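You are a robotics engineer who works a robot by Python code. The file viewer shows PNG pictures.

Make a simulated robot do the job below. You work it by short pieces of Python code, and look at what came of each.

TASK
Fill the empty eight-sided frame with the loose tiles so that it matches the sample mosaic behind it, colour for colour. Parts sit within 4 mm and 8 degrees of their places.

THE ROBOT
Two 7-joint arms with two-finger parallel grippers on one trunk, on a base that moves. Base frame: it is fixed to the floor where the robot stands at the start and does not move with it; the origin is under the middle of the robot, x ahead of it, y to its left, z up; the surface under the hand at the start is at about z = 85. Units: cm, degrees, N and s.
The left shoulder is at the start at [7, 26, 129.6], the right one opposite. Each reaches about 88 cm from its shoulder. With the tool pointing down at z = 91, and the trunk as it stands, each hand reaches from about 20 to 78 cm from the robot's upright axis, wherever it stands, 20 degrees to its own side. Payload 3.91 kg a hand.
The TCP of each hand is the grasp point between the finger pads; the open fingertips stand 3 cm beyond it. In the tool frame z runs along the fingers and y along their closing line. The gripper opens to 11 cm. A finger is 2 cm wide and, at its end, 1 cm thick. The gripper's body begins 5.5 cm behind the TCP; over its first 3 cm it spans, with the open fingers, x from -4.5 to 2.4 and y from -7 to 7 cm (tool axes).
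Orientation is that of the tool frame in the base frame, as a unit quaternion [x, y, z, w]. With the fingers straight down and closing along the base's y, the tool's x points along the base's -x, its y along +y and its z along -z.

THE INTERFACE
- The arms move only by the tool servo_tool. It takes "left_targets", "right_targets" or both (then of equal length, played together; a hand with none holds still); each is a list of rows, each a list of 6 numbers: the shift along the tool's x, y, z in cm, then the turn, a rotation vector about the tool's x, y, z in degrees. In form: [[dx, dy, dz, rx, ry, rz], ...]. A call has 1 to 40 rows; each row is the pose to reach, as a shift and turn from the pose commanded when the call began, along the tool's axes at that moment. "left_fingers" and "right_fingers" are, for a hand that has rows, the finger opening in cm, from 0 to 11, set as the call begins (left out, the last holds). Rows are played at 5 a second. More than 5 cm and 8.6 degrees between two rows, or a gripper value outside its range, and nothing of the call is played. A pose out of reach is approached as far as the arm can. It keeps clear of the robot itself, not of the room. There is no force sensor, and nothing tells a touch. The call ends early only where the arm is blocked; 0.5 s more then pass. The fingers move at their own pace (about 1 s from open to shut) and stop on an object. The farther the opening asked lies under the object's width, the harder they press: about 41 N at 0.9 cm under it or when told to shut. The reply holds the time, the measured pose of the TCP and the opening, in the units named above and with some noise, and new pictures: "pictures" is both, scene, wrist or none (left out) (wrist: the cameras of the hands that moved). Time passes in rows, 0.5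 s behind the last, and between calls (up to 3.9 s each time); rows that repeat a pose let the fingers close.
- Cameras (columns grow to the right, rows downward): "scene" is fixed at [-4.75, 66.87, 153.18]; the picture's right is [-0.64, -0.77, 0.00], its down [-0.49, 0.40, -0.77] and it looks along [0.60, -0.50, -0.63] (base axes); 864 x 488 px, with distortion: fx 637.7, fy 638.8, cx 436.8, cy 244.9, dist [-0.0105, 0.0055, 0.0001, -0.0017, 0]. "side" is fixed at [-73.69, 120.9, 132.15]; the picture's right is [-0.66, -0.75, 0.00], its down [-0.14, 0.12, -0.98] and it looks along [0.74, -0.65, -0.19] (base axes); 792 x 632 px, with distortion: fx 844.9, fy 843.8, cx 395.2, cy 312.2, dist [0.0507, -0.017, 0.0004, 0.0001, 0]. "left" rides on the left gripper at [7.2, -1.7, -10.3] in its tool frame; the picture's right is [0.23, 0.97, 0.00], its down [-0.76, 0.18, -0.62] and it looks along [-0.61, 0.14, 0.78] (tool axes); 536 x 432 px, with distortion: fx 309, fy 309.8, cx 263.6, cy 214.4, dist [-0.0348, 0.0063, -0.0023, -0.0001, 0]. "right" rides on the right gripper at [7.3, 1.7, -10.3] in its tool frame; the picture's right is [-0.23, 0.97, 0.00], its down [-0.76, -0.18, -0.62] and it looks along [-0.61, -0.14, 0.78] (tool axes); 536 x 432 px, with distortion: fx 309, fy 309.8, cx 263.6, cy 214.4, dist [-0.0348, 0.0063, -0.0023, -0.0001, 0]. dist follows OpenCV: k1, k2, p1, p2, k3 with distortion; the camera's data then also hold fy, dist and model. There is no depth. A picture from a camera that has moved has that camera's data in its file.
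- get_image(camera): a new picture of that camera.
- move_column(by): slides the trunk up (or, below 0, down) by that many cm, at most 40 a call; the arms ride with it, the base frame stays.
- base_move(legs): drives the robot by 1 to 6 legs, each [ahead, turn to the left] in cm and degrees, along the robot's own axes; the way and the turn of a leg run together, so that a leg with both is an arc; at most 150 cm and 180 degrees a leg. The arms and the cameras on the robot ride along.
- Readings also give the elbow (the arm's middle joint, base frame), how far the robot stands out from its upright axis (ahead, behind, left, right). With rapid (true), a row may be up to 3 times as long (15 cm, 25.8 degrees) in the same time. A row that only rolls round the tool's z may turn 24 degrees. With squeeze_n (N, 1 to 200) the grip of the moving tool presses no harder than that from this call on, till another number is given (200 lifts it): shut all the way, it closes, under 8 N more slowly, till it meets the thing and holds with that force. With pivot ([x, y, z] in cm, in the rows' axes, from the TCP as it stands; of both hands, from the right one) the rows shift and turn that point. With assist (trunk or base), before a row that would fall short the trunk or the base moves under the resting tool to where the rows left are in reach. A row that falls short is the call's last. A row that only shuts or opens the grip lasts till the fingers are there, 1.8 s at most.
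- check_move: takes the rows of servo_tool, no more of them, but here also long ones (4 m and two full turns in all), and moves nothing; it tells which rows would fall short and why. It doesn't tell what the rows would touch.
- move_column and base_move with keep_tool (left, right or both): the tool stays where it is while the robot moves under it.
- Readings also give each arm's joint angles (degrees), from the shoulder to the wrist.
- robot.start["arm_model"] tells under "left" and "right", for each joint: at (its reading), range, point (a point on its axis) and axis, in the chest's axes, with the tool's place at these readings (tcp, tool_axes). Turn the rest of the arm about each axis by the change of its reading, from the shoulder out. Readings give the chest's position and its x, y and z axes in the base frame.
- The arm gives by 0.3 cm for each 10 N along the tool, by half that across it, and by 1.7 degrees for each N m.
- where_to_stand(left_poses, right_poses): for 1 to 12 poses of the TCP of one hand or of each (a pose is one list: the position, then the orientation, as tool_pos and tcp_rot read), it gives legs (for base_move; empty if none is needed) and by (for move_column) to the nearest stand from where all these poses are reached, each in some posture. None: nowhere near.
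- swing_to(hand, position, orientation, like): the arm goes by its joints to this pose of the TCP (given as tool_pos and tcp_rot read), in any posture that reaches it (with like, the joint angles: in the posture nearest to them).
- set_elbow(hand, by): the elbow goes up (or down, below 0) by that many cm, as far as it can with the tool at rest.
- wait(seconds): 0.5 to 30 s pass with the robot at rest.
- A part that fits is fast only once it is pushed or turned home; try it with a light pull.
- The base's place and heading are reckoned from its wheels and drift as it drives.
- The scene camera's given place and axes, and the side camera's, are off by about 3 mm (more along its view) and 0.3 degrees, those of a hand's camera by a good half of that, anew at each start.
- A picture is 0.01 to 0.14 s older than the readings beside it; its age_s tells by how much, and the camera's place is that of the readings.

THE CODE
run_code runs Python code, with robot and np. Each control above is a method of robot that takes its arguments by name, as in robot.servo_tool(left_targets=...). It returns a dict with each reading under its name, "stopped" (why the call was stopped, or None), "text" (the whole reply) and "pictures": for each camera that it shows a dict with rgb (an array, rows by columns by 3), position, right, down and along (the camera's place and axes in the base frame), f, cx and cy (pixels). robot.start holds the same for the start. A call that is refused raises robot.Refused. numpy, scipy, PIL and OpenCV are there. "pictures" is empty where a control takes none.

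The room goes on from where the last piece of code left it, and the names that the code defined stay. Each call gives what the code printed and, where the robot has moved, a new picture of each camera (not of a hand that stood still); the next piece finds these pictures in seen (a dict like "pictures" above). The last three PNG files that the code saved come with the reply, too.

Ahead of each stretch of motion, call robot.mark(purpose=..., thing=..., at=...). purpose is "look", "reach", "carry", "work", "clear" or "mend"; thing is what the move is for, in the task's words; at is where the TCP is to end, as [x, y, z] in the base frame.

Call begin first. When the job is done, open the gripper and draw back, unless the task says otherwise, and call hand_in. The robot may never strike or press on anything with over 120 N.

Request:
begin()

```text
The code runs in /workdir/runs/start0.
t: 0.0
left_tool_pos: [53.11, 29.07, 114.35]
left_tcp_rot: [0.0, 1.0, 0.001, -0.001]
left_opening: 10.97
left_joint angles: [114.7, 36.8, -108.2, 100.1, -83.7, 18.7, 151.2]
left_elbow: [36.47, 46.15, 142.36]
right_tool_pos: [30.82, -7.24, 119.58]
right_tcp_rot: [0.001, 1.0, 0.001, 0.0]
right_opening: 11.0
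right_joint angles: [118.8, 10.4, -80.1, 138.0, -77.2, 29.5, -136.4]
right_elbow: [39.91, -29.65, 148.32]
trunk travel left (down, up): [-80.6, 13.4]
robot x, y, heading: [0.17, 0.16, -0.1]
stands out: [58.4, 28.4, 54.0, 37.5]
chest position: [-0.02, 0.03, 129.59]
chest axes: [[1.0, 0.0, -0.0002], [0.0, 1.0, -0.0001], [0.0002, 0.0001, 1.0]]
at 0 s; pictures: scene, right, left, side
```

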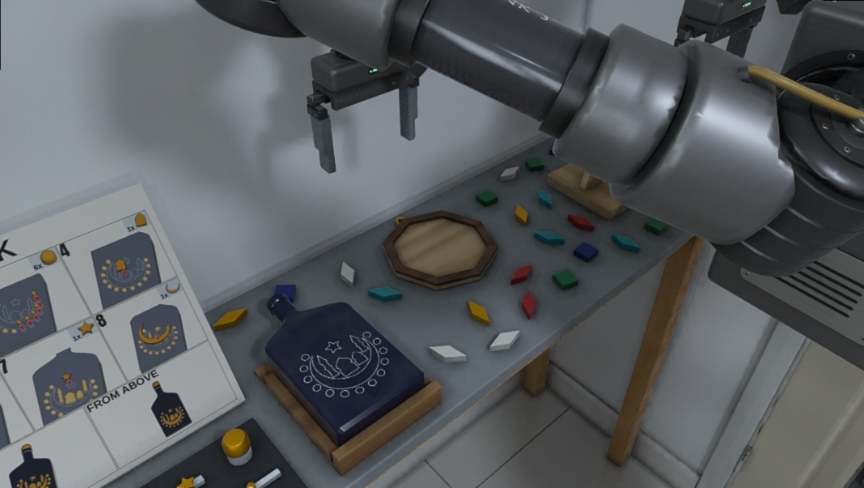

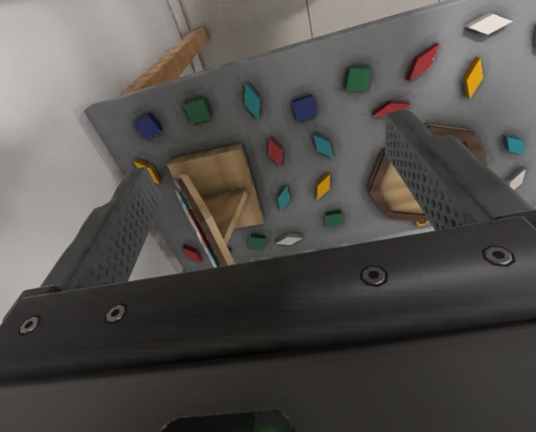

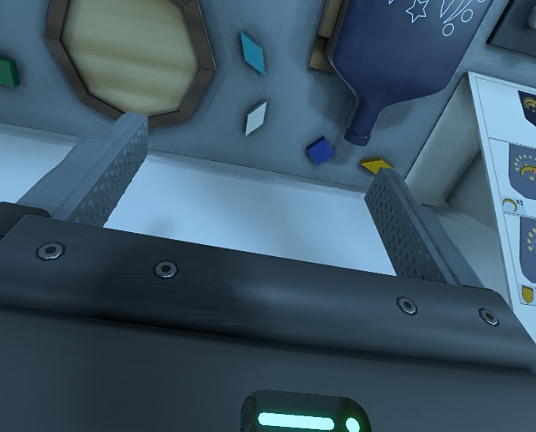

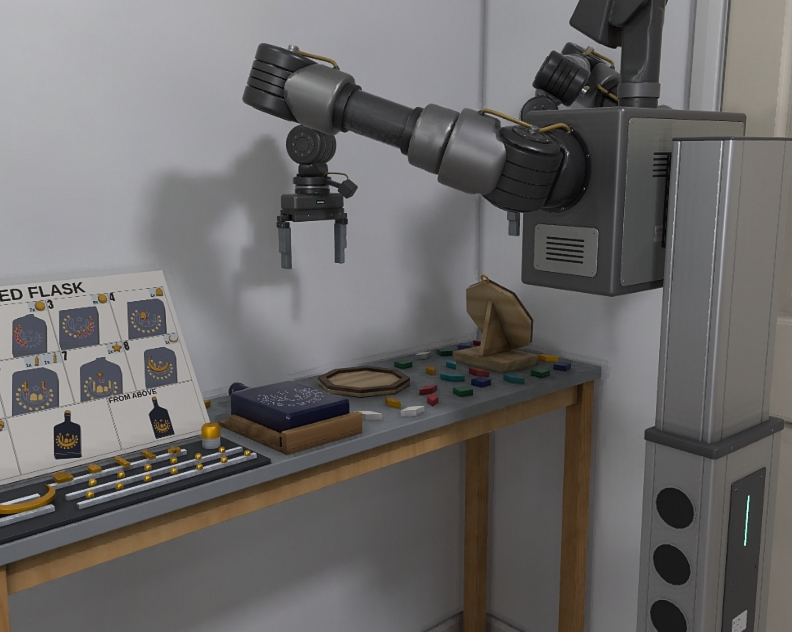

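```python
import cv2, json
from PIL import Image
print(robot.start.keys())
for k,v in robot.start.items():
    if k not in('pictures','text'): print(k, v)
P=robot.start['pictures']
for c in P:
    print(c,{k:v for k,v in P[c].items() if k!='rgb'})
def save(img,name,box=None,s=1):
    if box: img=img[box[1]:box[3],box[0]:box[2]]
    if s!=1: img=cv2.resize(img,None,fx=s,fy=s,interpolation=cv2.INTER_CUBIC)
    Image.fromarray(np.ascontiguousarray(img).astype(np.uint8)).save(name)
save(P['scene']['rgb'],'a.png',(180,110,720,400),3)
save(P['right']['rgb'],'b.png',(50,0,536,300),3)
save(P['side']['rgb'],'c.png',(280,250,620,450),4)
```

```text
dict_keys(['stopped', 'text', 't', 'left_tool_pos', 'left_tcp_rot', 'left_opening', 'left_joint angles', 'left_elbow', 'right_tool_pos', 'right_tcp_rot', 'right_opening', 'right_joint angles', 'right_elbow', 'trunk travel left (down, up)', 'robot x, y, heading', 'stands out', 'chest position', 'chest axes', 'pictures', 'arm_model'])
stopped None
t 0.0
left_tool_pos [53.11, 29.07, 114.35]
left_tcp_rot [0.0, 1.0, 0.001, -0.001]
left_opening 10.97
left_joint angles [114.7, 36.8, -108.2, 100.1, -83.7, 18.7, 151.2]
left_elbow [36.47, 46.15, 142.36]
right_tool_pos [30.82, -7.24, 119.58]
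right_tcp_rot [0.001, 1.0, 0.001, 0.0]
right_opening 11.0
right_joint angles [118.8, 10.4, -80.1, 138.0, -77.2, 29.5, -136.4]
right_elbow [39.91, -29.65, 148.32]
trunk travel left (down, up) [-80.6, 13.4]
robot x, y, heading [0.17, 0.16, -0.1]
stands out [58.4, 28.4, 54.0, 37.5]
chest position [-0.02, 0.03, 129.59]
chest axes [[1.0, 0.0, -0.0002], [0.0, 1.0, -0.0001], [0.0002, 0.0001, 1.0]]
arm_model {'left': {'at': [114.66, 36.81, -108.23, 100.08, -83.65, 18.71, 151.17], 'range': [[-66.0, 170.0], [-23.0, 147.0], [-147.0, 147.0], [2.0, 144.0], [-84.0, 84.0], [-115.0, 115.0], [-172.0, 172.0]], 'point': [[6.98, 18.77, 0.01], [6.98, 26.0, 0.01], [15.24, 32.8, 3.81], [36.52, 46.31, 12.51], [50.93, 27.92, 11.08], [53.11, 29.12, 3.74], [53.11, 29.12, -1.76]], 'axis': [[0.0, -1.0, -0.0001], [-0.4174, -0.0001, 0.9087], [-0.7276, -0.5991, -0.3343], [0.2261, 0.2506, -0.9413], [-0.8297, -0.4567, -0.3209], [-0.4822, 0.8761, -0.0001], [-0.0001, 0.0, 1.0]], 'slides': [False, False, False, False, False, False, False], 'tcp': [53.12, 29.12, -15.26], 'tool_axes': [[-1.0, 0.0001, -0.0001], [0.0001, 1.0, 0.0], [0.0001, 0.0, -1.0]]}, 'right': {'at': [118.82, 10.4, -80.08, 137.96, -77.15, 29.53, -136.44], 'range': [[-66.0, 170.0], [-23.0, 147.0], [-147.0, 147.0], [2.0, 144.0], [-84.0, 84.0], [-115.0, 115.0], [-172.0, 172.0]], 'point': [[6.98, -18.79, 0.01], [6.98, -26.03, 0.01], [16.76, -28.08, 5.39], [39.81, -29.86, 18.69], [28.04, -9.83, 15.72], [30.82, -7.2, 8.98], [30.82, -7.2, 3.48]], 'axis': [[0.0, -1.0, -0.0001], [0.4822, 0.0001, -0.876], [0.8616, -0.1806, 0.4743], [-0.5023, -0.1696, 0.8479], [0.631, 0.5986, 0.4935], [-0.6881, 0.7256, -0.0002], [0.0006, 0.0003, -1.0]], 'slides': [False, False, False, False, False, False, False], 'tcp': [30.83, -7.2, -10.02], 'tool_axes': [[-1.0, 0.0014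, -0.0006], [0.0014, 1.0, 0.0003], [0.0006, 0.0003, -1.0]]}}
scene {'position': array([ -4.75,  66.87, 153.18]), 'right': array([-0.6395, -0.7688,  0.    ]), 'down': array([-0.4862,  0.4044, -0.7746]), 'along': array([ 0.5955, -0.4954, -0.6324]), 'f': 637.7, 'cx': 436.8, 'cy': 244.9, 'fy': 638.8, 'dist': array([-0.0105,  0.0055,  0.0001, -0.0017,  0.    ]), 'model': 'radial', 'age_s': 0.077}
right {'position': array([ 23.69,  -5.51, 129.94]), 'right': array([2.296e-01, 9.733e-01, 3.000e-04]), 'down': array([ 0.7615, -0.1798,  0.6227]), 'along': array([ 0.6061, -0.1427, -0.7825]), 'f': 309.0, 'cx': 263.6, 'cy': 214.4, 'fy': 309.8, 'dist': array([-0.0348,  0.0063, -0.0023, -0.0001,  0.    ]), 'model': 'radial', 'age_s': 0.038}
left {'position': array([ 45.93,  27.52, 124.62]), 'right': array([-2.281e-01,  9.737e-01, -1.000e-04]), 'down': array([0.7616, 0.1785, 0.623 ]), 'along': array([ 0.6065,  0.142 , -0.7822]), 'f': 309.0, 'cx': 263.6, 'cy': 214.4, 'fy': 309.8, 'dist': array([-0.0348,  0.0063, -0.0023, -0.0001,  0.    ]), 'model': 'radial', 'age_s': 0.045}
side {'position': array([-73.69, 120.9 , 132.15]), 'right': array([-0.6603, -0.751 ,  0.    ]), 'down': array([-0.1408,  0.1238, -0.9823]), 'along': array([ 0.7376, -0.6486, -0.1875]), 'f': 844.9, 'cx': 395.2, 'cy': 312.2, 'fy': 843.8, 'dist': array([ 0.0507, -0.017 ,  0.0004,  0.0001,  0.    ]), 'model': 'radial', 'age_s': 0.095}
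at 0 s; pictures: a.png, b.png, c.png
```

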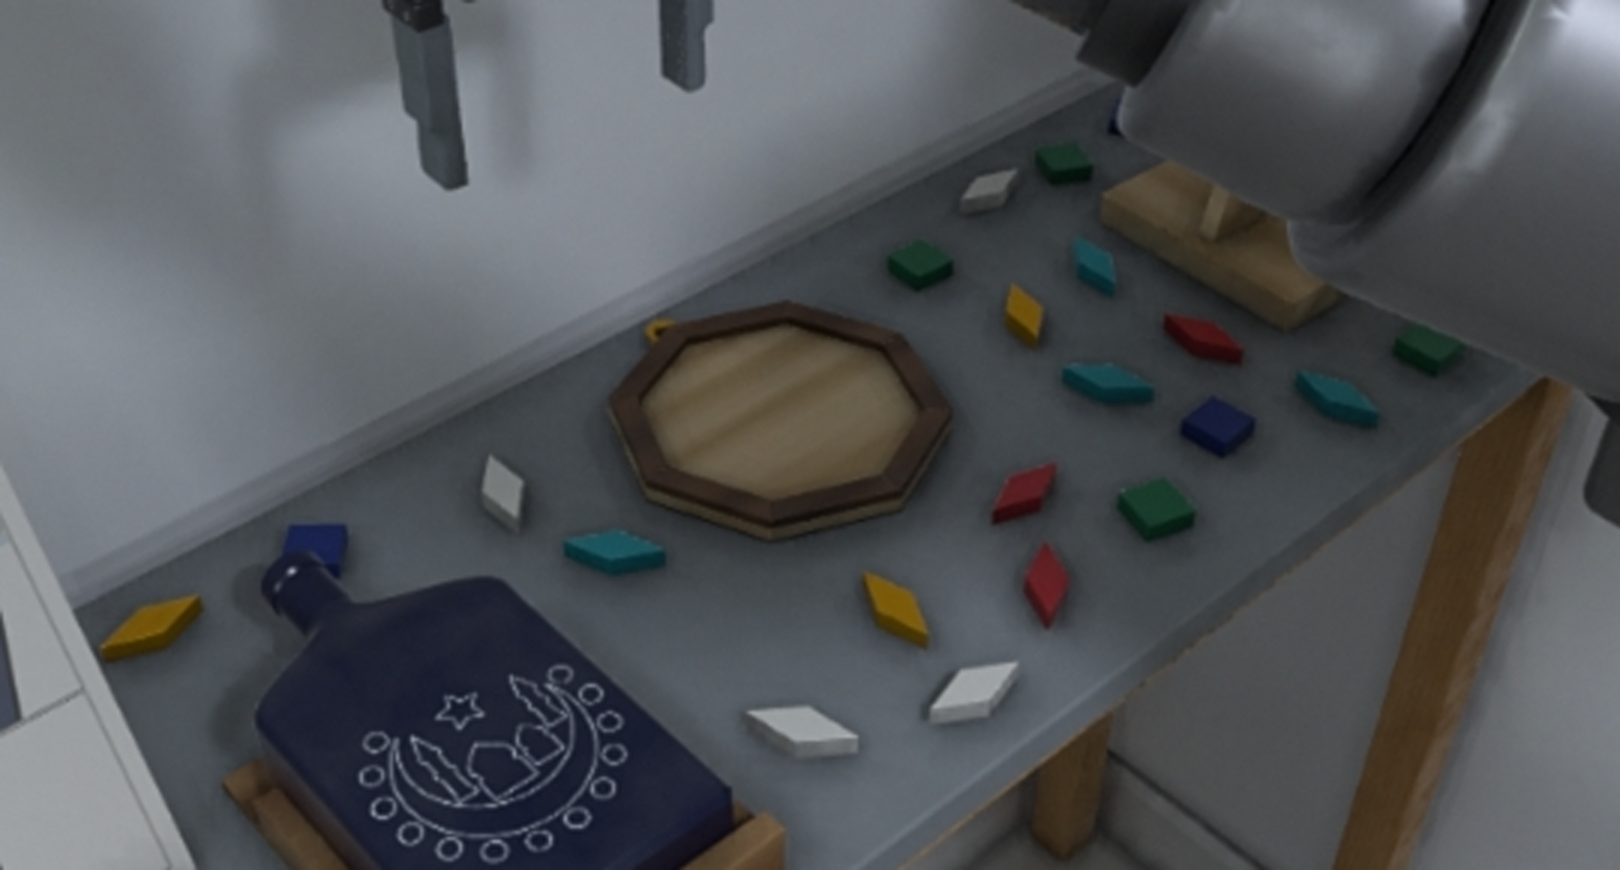

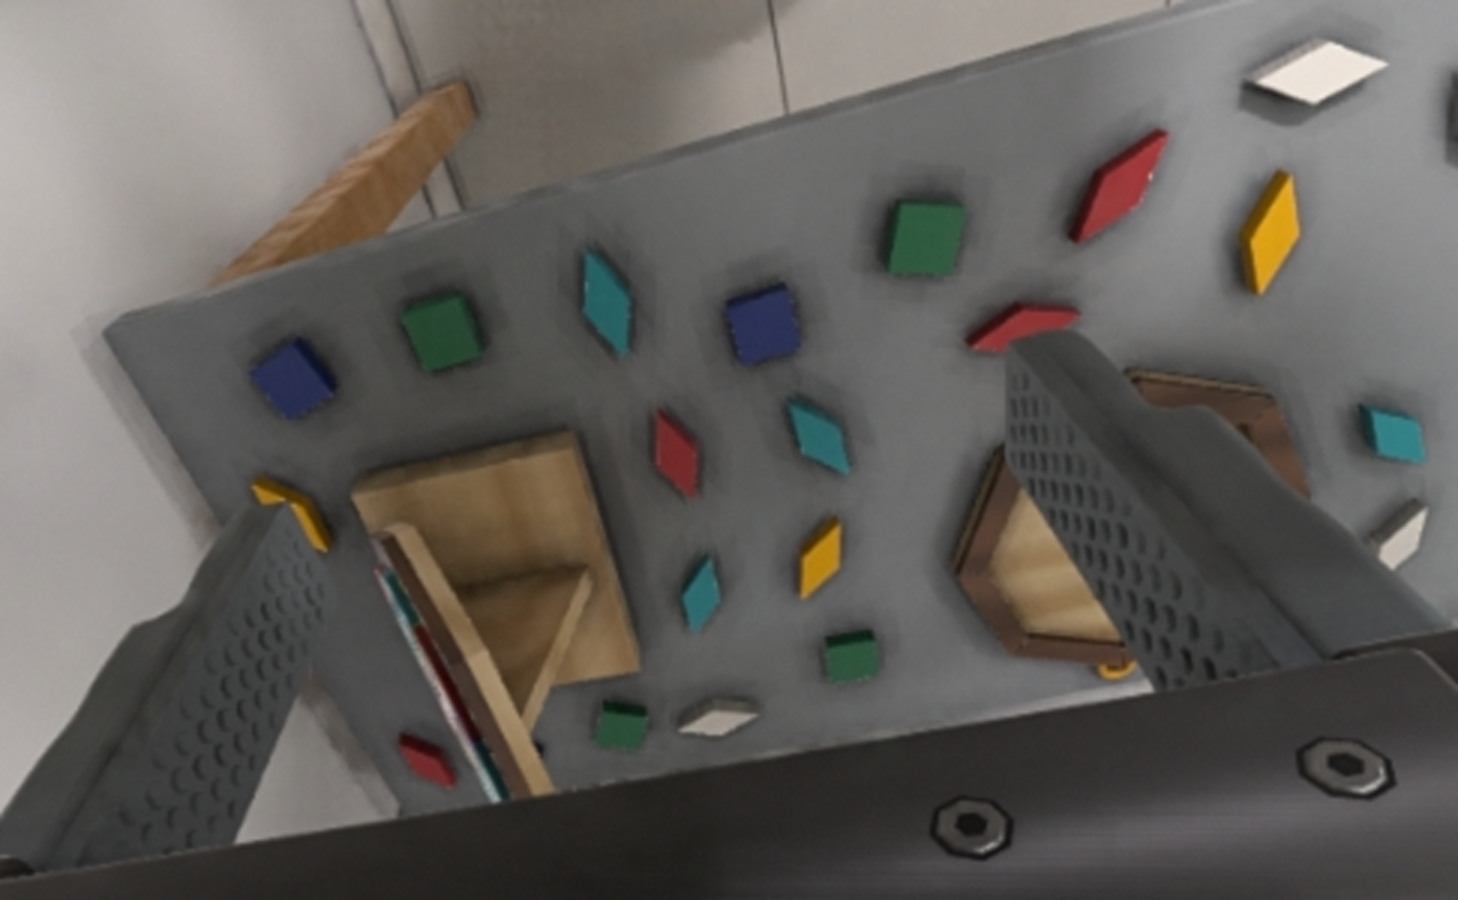

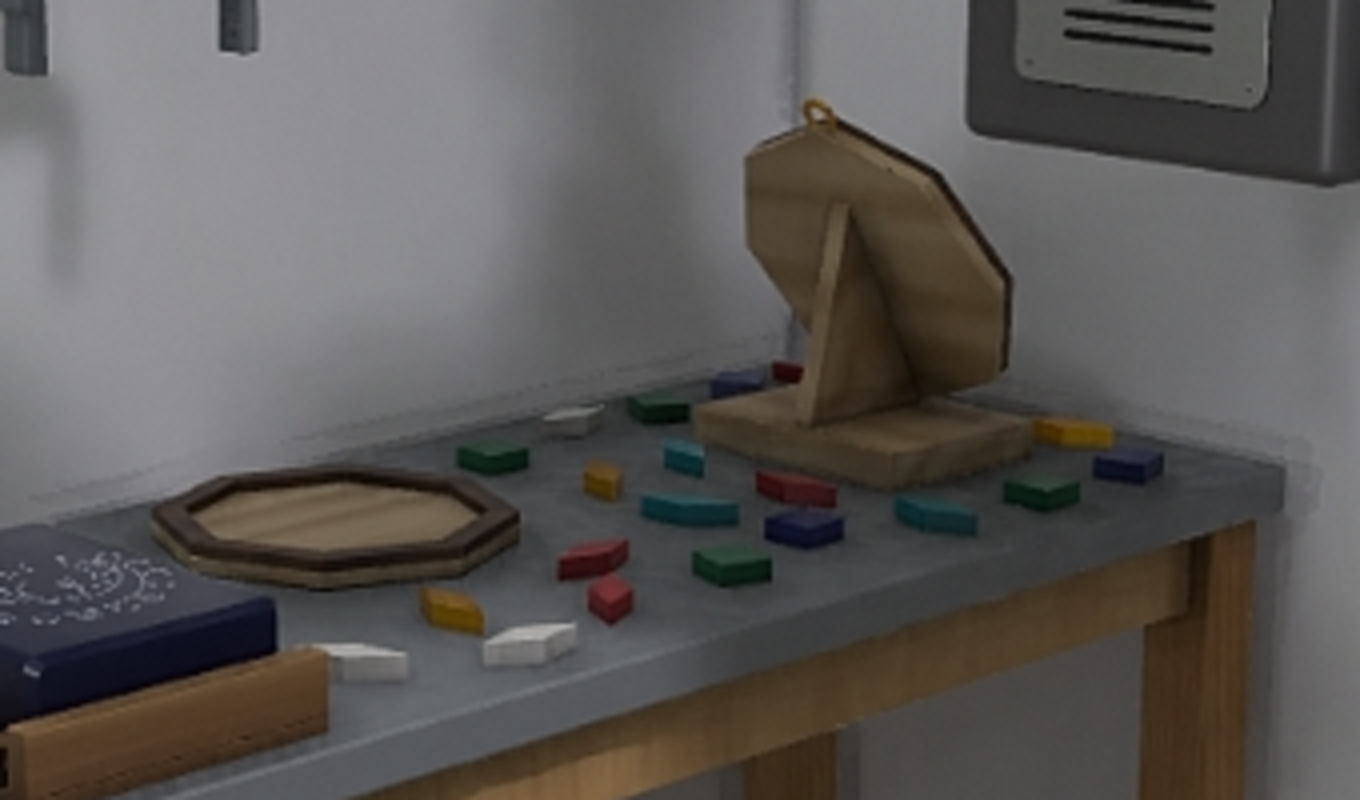

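```python
from scipy.spatial.transform import Rotation as Rot
def camK(c): return np.array([[c['f'],0,c['cx']],[0,c['fy'],c['cy']],[0,0,1.]])
def camR(c):
    R=np.array([c['right'],c['down'],c['along']],float)
    U,_,V=np.linalg.svd(R); return U@V
def proj(c,X):
    X=np.asarray(X,float); sh=X.shape[:-1]
    Q=(X.reshape(-1,3)-c['position'])@camR(c).T
    x=Q[:,0]/Q[:,2]; y=Q[:,1]/Q[:,2]
    k1,k2,p1,p2,k3=c['dist']; r2=x*x+y*y
    d=1+k1*r2+k2*r2**2+k3*r2**3
    xd=x*d+2*p1*x*y+p2*(r2+2*x*x); yd=y*d+p1*(r2+2*y*y)+2*p2*x*y
    uv=np.stack([c['f']*xd+c['cx'],c['fy']*yd+c['cy']],-1)
    uv[(Q[:,2]<=0)|(r2>2.5)]=-1e4
    return uv.reshape(sh+(2,))
def rays(c,uv):
    uv=np.asarray(uv,float).reshape(-1,1,2)
    n=cv2.undistortPointsIter(uv,camK(c),np.asarray(c['dist'],float),None,None,(3,50,1e-9)).reshape(-1,2)
    d=np.c_[n,np.ones(len(n))]@camR(c)
    return d/np.linalg.norm(d,axis=1,keepdims=True)
def unproj(c,uv,z):
    d=rays(c,uv); t=(z-c['position'][2])/d[:,2]
    return c['position']+d*t[:,None]
def tri(obs):
    A=np.zeros((3,3));b=np.zeros(3)
    for c,uv in obs:
        d=rays(c,uv)[0]; M=np.eye(3)-np.outer(d,d); A+=M; b+=M@c['position']
    X=np.linalg.solve(A,b)
    return X,[np.round(proj(c,X)-uv,1) for c,uv in obs]
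def ortho(c,z,xr,yr,s=20,grid=True):
    # picture: up=+x, right=-y
    xs=xr[1]-(np.arange(int((xr[1]-xr[0])*s))+.5)/s; ys=yr[1]-(np.arange(int((yr[1]-yr[0])*s))+.5)/s
    Y,X=np.meshgrid(ys,xs)
    uv=proj(c,np.stack([X,Y,np.full_like(X,z)],-1)).astype(np.float32)
    im=cv2.remap(c['rgb'],uv[...,0],uv[...,1],cv2.INTER_CUBIC)
    if grid:
        im=im.copy()
        for x in range(int(np.ceil(xr[0]/5))*5,int(xr[1])+1,5):
            r=int((xr[1]-x)*s); cv2.line(im,(0,r),(12,r),(255,255,0),1); cv2.putText(im,str(x),(14,r+4),0,0.45,(255,255,0),1)
            for y in range(int(np.ceil(yr[0]/5))*5,int(yr[1])+1,5):
                cv2.circle(im,(int((yr[1]-y)*s),r),1,(255,255,0),-1)
        for y in range(int(np.ceil(yr[0]/5))*5,int(yr[1])+1,5):
            q=int((yr[1]-y)*s); cv2.line(im,(q,0),(q,12),(255,255,0),1); cv2.putText(im,str(y),(q-8,26),0,0.45,(255,255,0),1)
    return im
for n,f in(('scene','a'),('right','b'),('left','c')):
    save(ortho(P[n],86,(25,75),(-40,50),16),f+'.png')
```

```text
at 0 s; pictures: a.png, b.png, c.png
```

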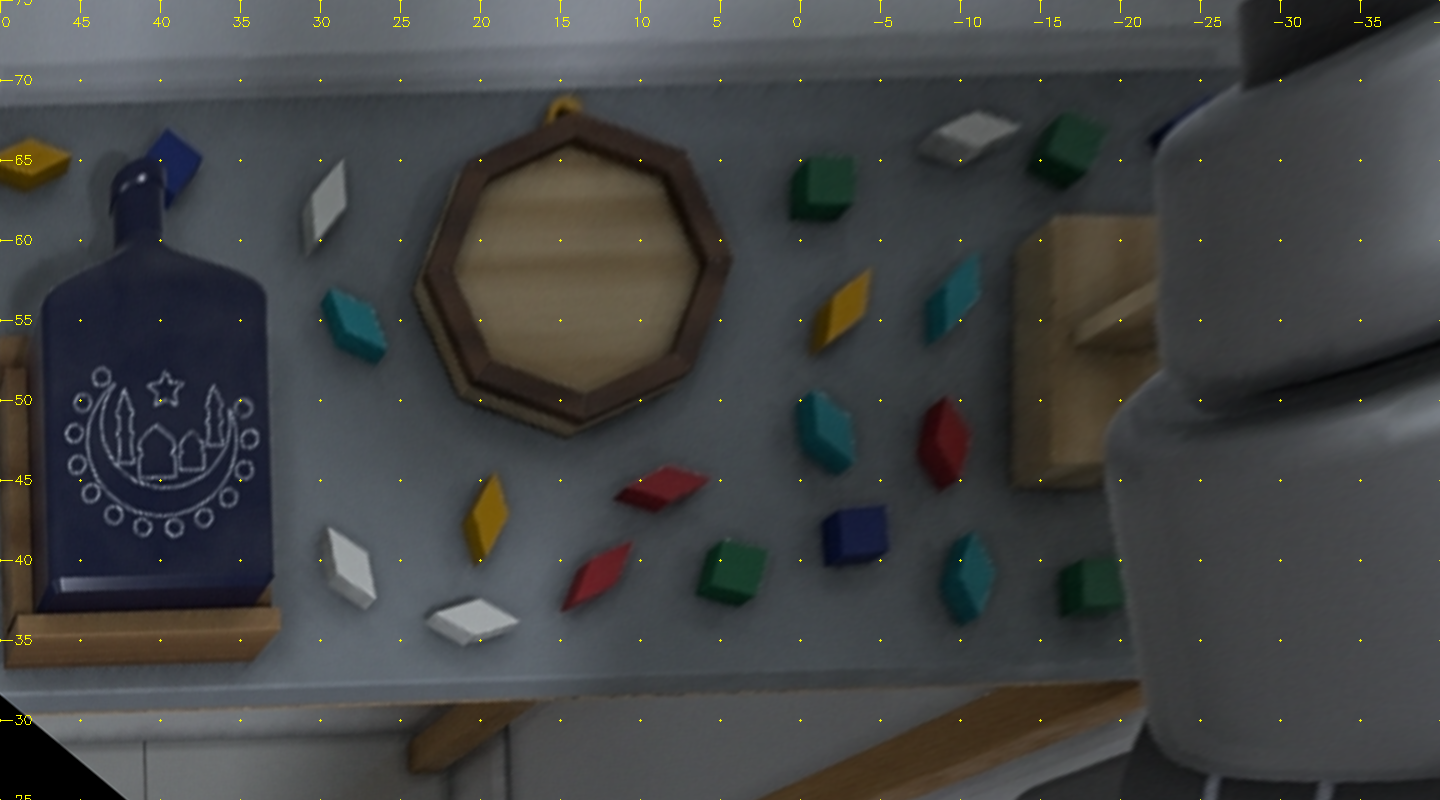

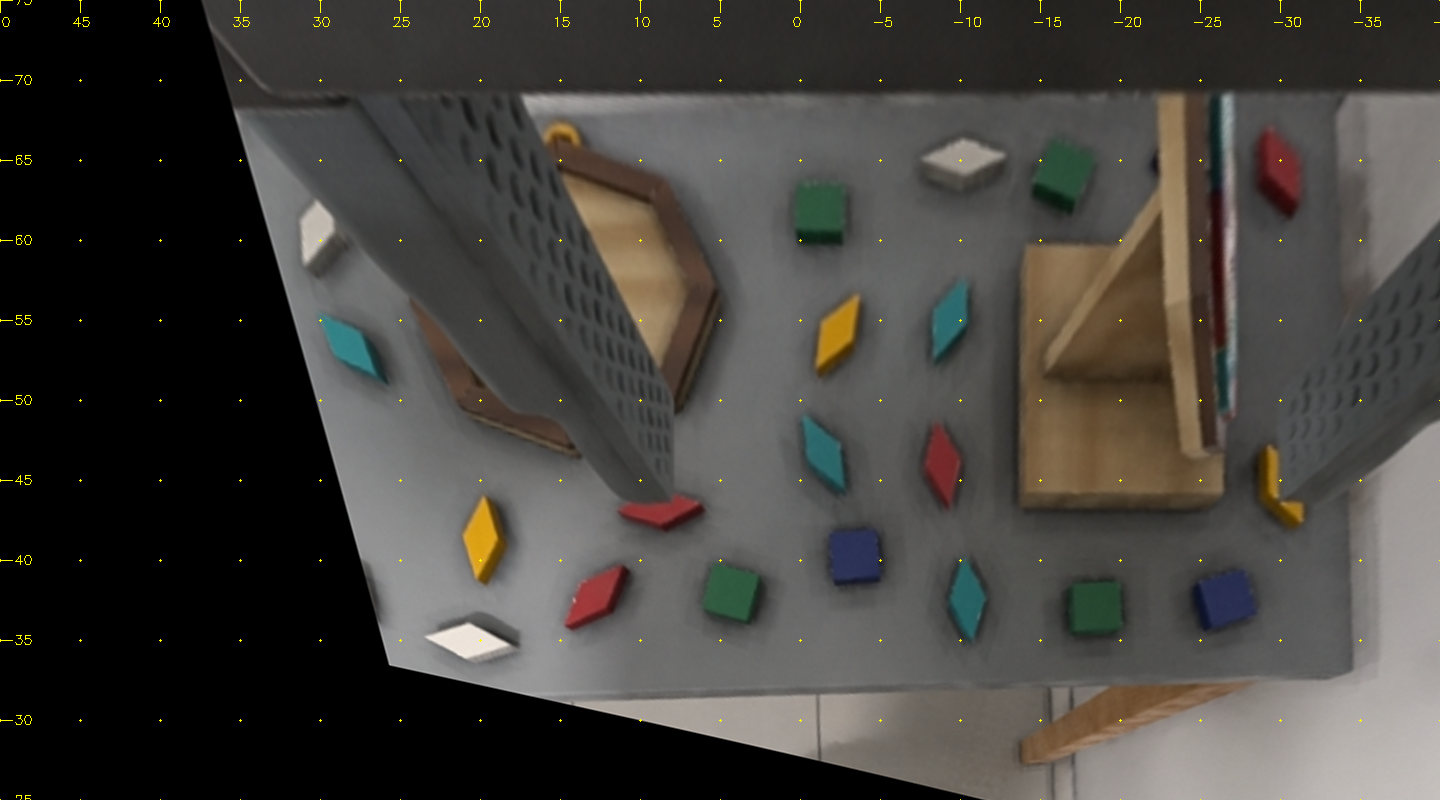

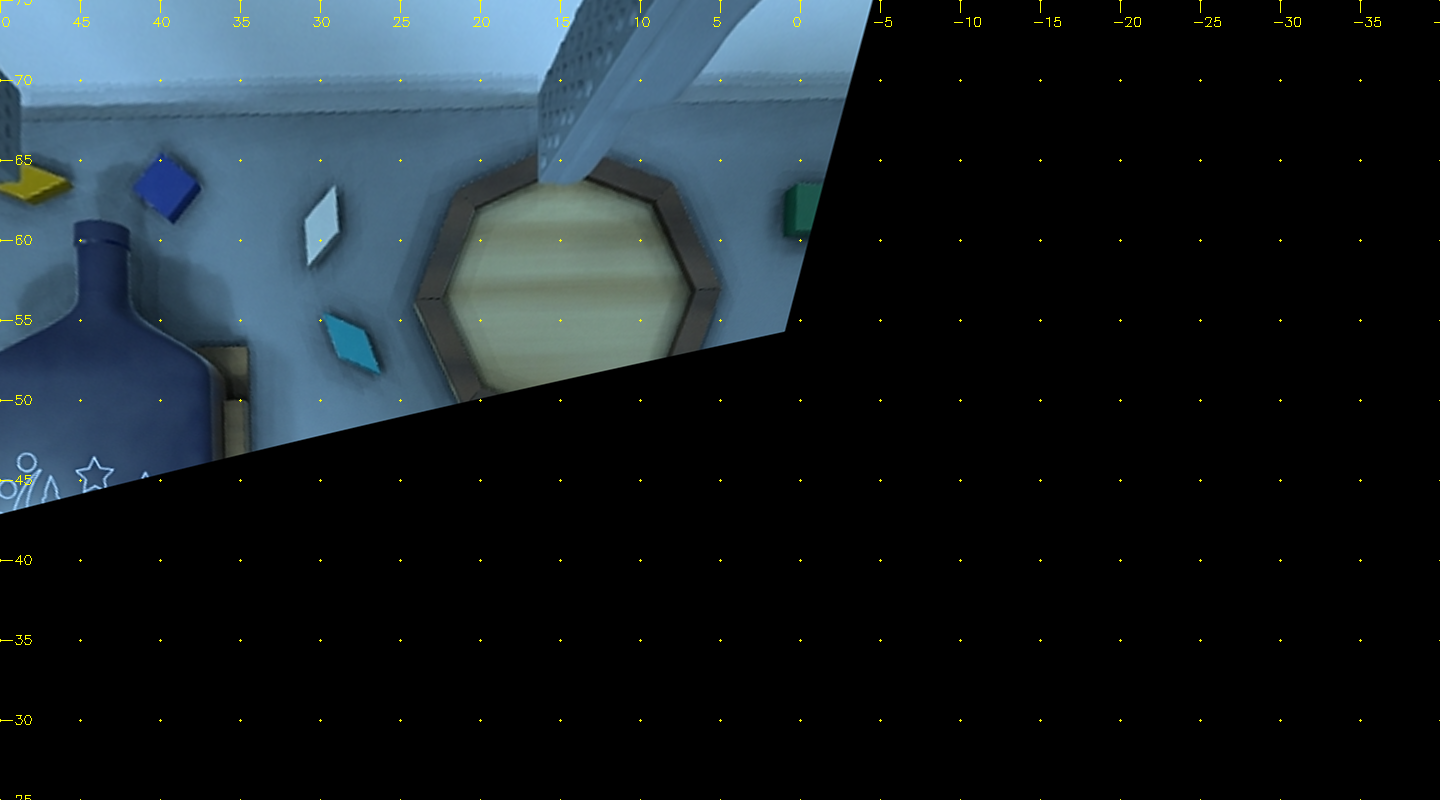

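```python
def zoom(img,box,s,name,step=10):
    im=cv2.resize(img[box[1]:box[3],box[0]:box[2]],None,fx=s,fy=s,interpolation=cv2.INTER_CUBIC).copy()
    for u in range((box[0]//step+1)*step,box[2],step):
        q=int((u-box[0]+.5)*s); cv2.line(im,(q,0),(q,8),(255,255,0),1); cv2.putText(im,str(u),(q-12,20),0,0.38,(255,255,0),1)
    for v in range((box[1]//step+1)*step,box[3],step):
        q=int((v-box[1]+.5)*s); cv2.line(im,(0,q),(8,q),(255,255,0),1); cv2.putText(im,str(v),(10,q+4),0,0.38,(255,255,0),1)
    Image.fromarray(im).save(name)
def br(img,g=0.7): return (255*(img/255.)**g).astype(np.uint8)
zoom(br(P['side']['rgb']),(430,200,792,632),3,'a.png',20)
zoom(br(P['right']['rgb']),(0,0,300,320),4,'b.png',20)
zoom(br(P['scene']['rgb']),(500,130,864,488),3,'c.png',20)
```

```text
at 0 s; pictures: a.png, b.png, c.png
```

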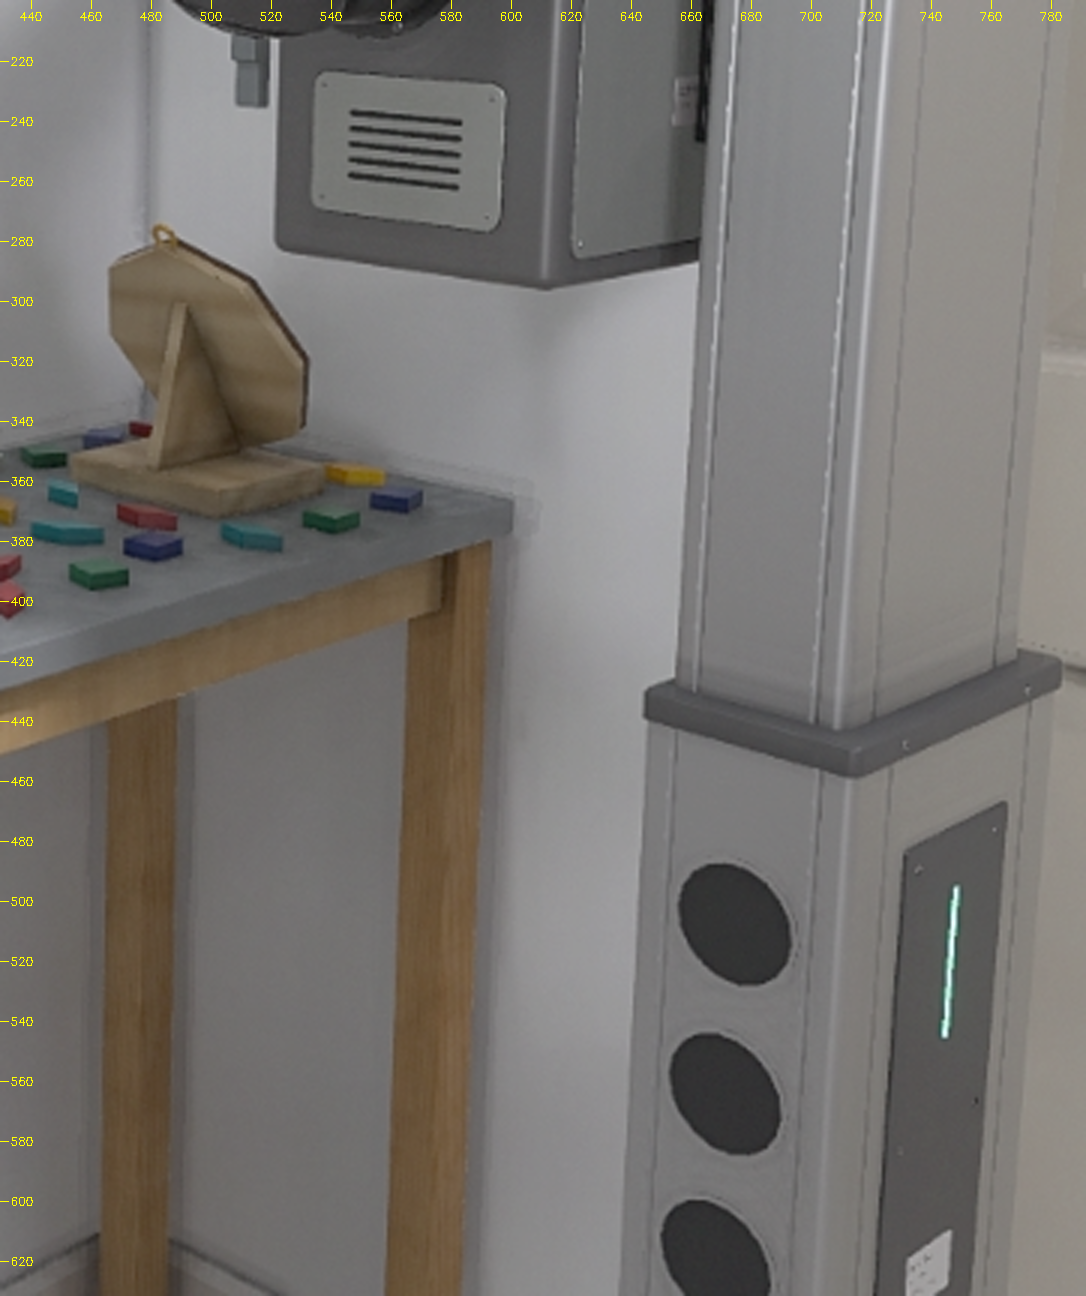

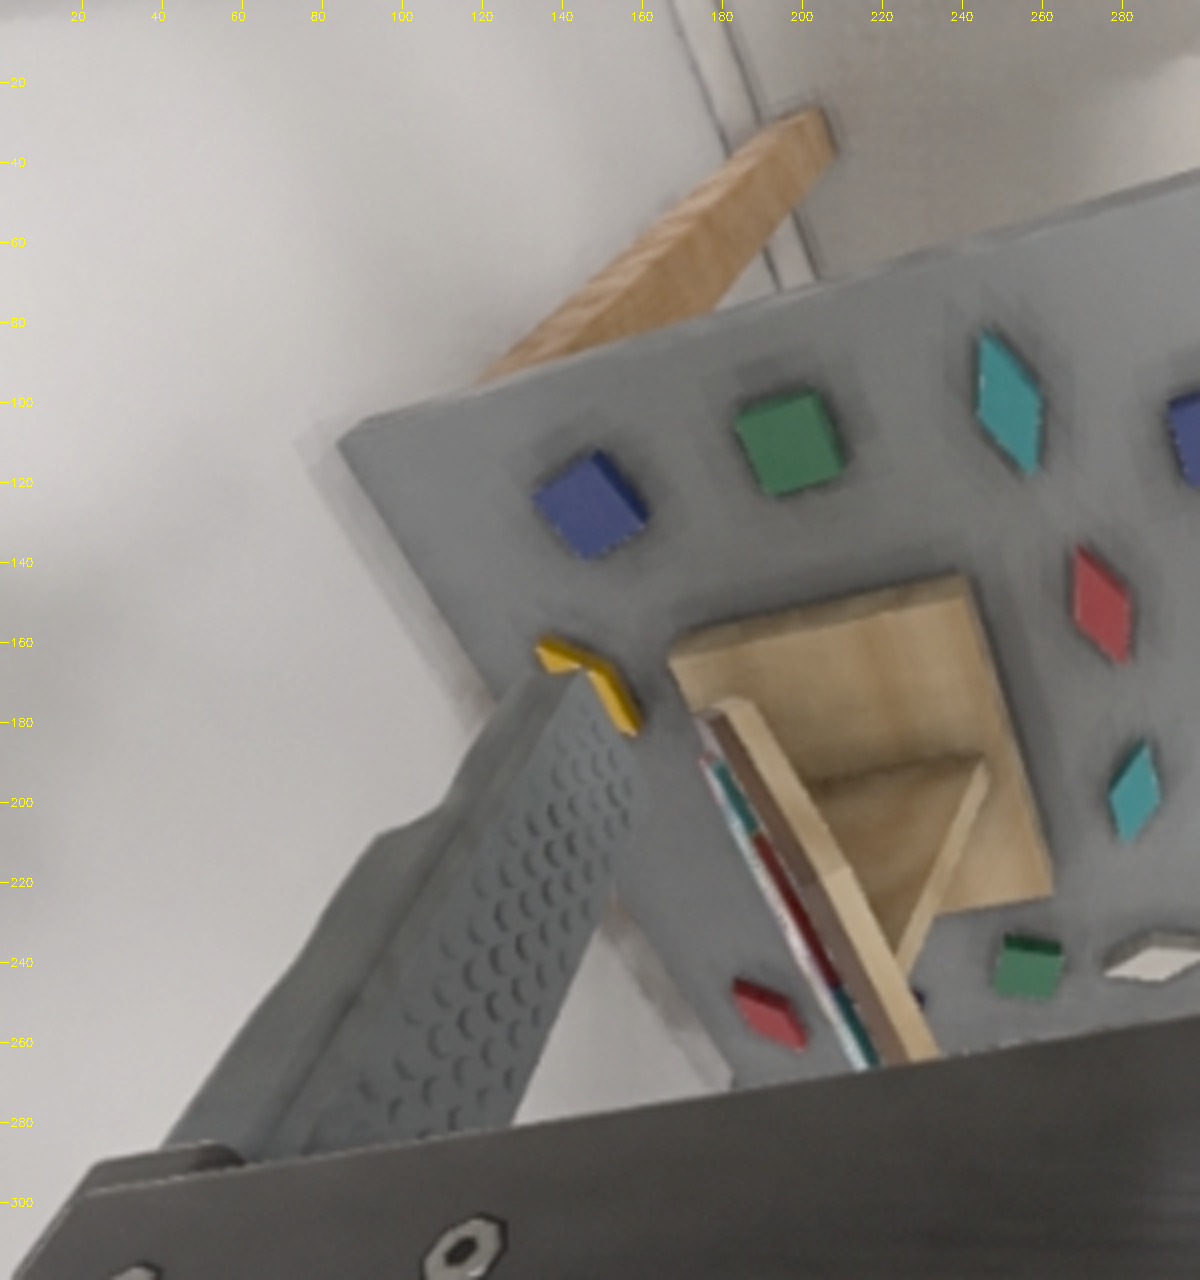

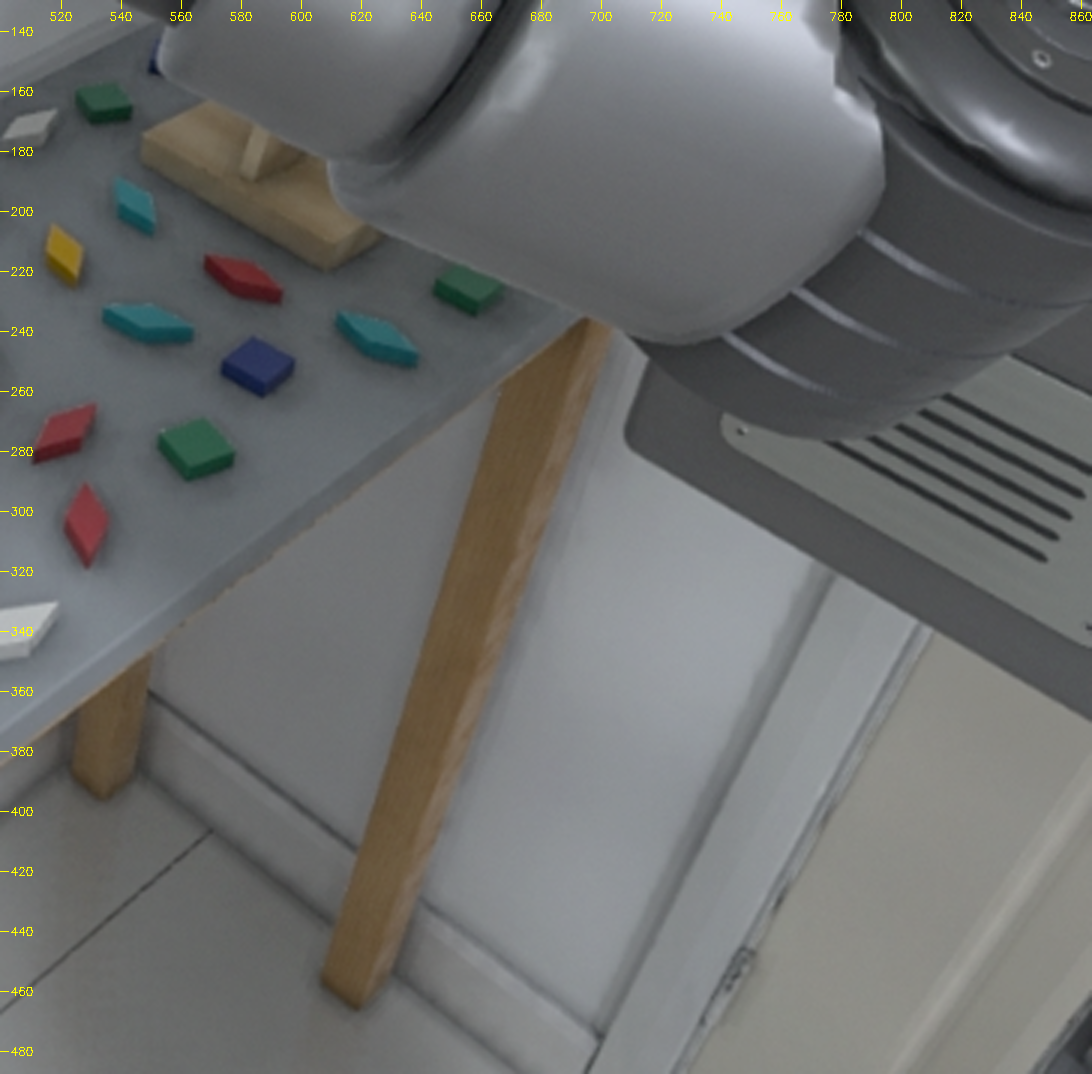

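```python
np.set_printoptions(precision=2,suppress=True,linewidth=160)
S,Sd,R0,L0=P['scene'],P['side'],P['right'],P['left']
print('floor line right cam',unproj(R0,[[180,0],[204,68]],0))
print('floor line scene',unproj(S,[[548,388],[605,435],[675,487]],0))
print('baseboard top right',unproj(R0,[[167,3],[194,71]],10))
print('baseboard top scene',unproj(S,[[550,361],[616,412],[699,475]],10))
print('table corner',tri([(R0,(84,110)),(Sd,(601,366))]))
print('easel base corner',tri([(R0,(241,148)),(Sd,(503,363)),(S,(609,211))]))
print('easel base corner',tri([(R0,(262,222)),(Sd,(454,352)),(S,(547,175))]))
print('easel base corner',tri([(R0,(166,164)),(Sd,(538,355))]))
print('brace foot',tri([(R0,(245,191)),(Sd,(480,356)),(S,(582,188))]))
# corner line in side cam
for uv in [(480,200),(481,330),(484,20)]:
    d=rays(Sd,uv)[0]
    print([ (Sd['position']+d*(y-Sd['position'][1])/d[1]) for y in(-35,-38,-40)])
for uv in [(484,275),(532,320),(466,290),(512,291),(531,342)]:
    d=rays(Sd,uv)[0]
    print(uv,[ (Sd['position']+d*(x-Sd['position'][0])/d[0]) for x in(42,44.5,51,57.5,60)])
print('teal top',tri([(R0,(246.5,83)),(S,(638,246.5)),(Sd,(523.5,379))]))
print('red top',tri([(R0,(269.5,137)),(S,(593.5,226)),(Sd,(488.5,372))]))
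```

```text
floor line right cam [[ 24.69 -35.76   0.  ]
 [ 47.76 -35.18   0.  ]]
floor line scene [[ 66.45 -35.55   0.  ]
 [ 45.14 -35.71   0.  ]
 [ 23.42 -37.25   0.  ]]
baseboard top right [[ 24.37 -37.86  10.  ]
 [ 46.02 -36.8   10.  ]]
baseboard top scene [[ 68.07 -36.53  10.  ]
 [ 44.56 -37.    10.  ]
 [ 19.63 -37.77  10.  ]]
table corner (array([ 33.49, -34.85,  85.  ]), [array([2.3, 1.1]), array([ 1.5, -0.3])])
easel base corner (array([ 44.28, -13.67,  87.22]), [array([1.4, 4.2]), array([-0.6, -0.6]), array([3.3, 3.3])])
easel base corner (array([ 59.5 , -14.13,  86.81]), [array([0.6, 3.1]), array([-0.3, -0.4]), array([1.9, 3.2])])
easel base corner (array([ 43.91, -25.81,  86.94]), [array([2.1, 1.4]), array([1.7, 0.2])])
brace foot (array([ 52.09, -15.23,  87.14]), [array([1.1, 3.9]), array([ 0.7, -0.8]), array([1.3, 3.8])])
[array([ 71.65, -35.  , 120.14]), array([ 74.45, -38.  , 119.91]), array([ 76.31, -40.  , 119.75])]
[array([ 70.44, -35.  ,  87.21]), array([ 73.21, -38.  ,  86.34]), array([ 75.06, -40.  ,  85.77])]
[array([ 71.57, -35.  , 162.67]), array([ 74.37, -38.  , 163.26]), array([ 76.23, -40.  , 163.65])]
(484, 275) [array([ 42.  ,  -4.81, 107.42]), array([ 44.5 ,  -7.53, 106.88]), array([ 51.  , -14.59, 105.49]), array([ 57.5 , -21.66, 104.1 ]), array([ 60.  , -24.37, 103.57])]
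(532, 320) [array([ 42.  , -20.39,  96.03]), array([ 44.5 , -23.44,  95.25]), array([ 51.  , -31.38,  93.22]), array([ 57.5 , -39.32,  91.19]), array([ 60.  , -42.37,  90.41])]
(466, 290) [array([ 42.  ,   0.37, 104.89]), array([ 44.5 ,  -2.24, 104.3 ]), array([ 51.  ,  -9.01, 102.77]), array([ 57.5 , -15.78, 101.24]), array([ 60.  , -18.39, 100.65])]
(512, 291) [array([ 42.  , -13.55, 103.17]), array([ 44.5 , -16.46, 102.54]), array([ 51.  , -24.01, 100.91]), array([ 57.5 , -31.57,  99.29]), array([ 60.  , -34.47,  98.66])]
(531, 342) [array([ 42.  , -20.28,  91.15]), array([ 44.5 , -23.33,  90.26]), array([ 51.  , -31.26,  87.96]), array([ 57.5 , -39.19,  85.65]), array([ 60.  , -42.24,  84.77])]
teal top (array([ 35.66, -10.5 ,  86.18]), [array([1.6, 5.2]), array([3. , 4.3]), array([ 0.1, -1.4])])
red top (array([44.06, -9.17, 86.14]), [array([1.3, 4.4]), array([2.2, 4. ]), array([ 0.4, -1. ])])
at 0 s; pictures: none, as the robot has not moved
```

```python
import time
zoom(br(Sd['rgb']),(240,30,400,280),5,'a.png',10)
zoom(br(S['rgb']),(280,0,460,190),6,'b.png',10)
zoom(br(S['rgb']),(640,0,800,80),8,'c.png',10)
print([m for m in dir(robot) if not m.startswith('_')])
```

```text
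['Refused', 'start']
at 0 s; pictures: a.png, b.png, c.png
```

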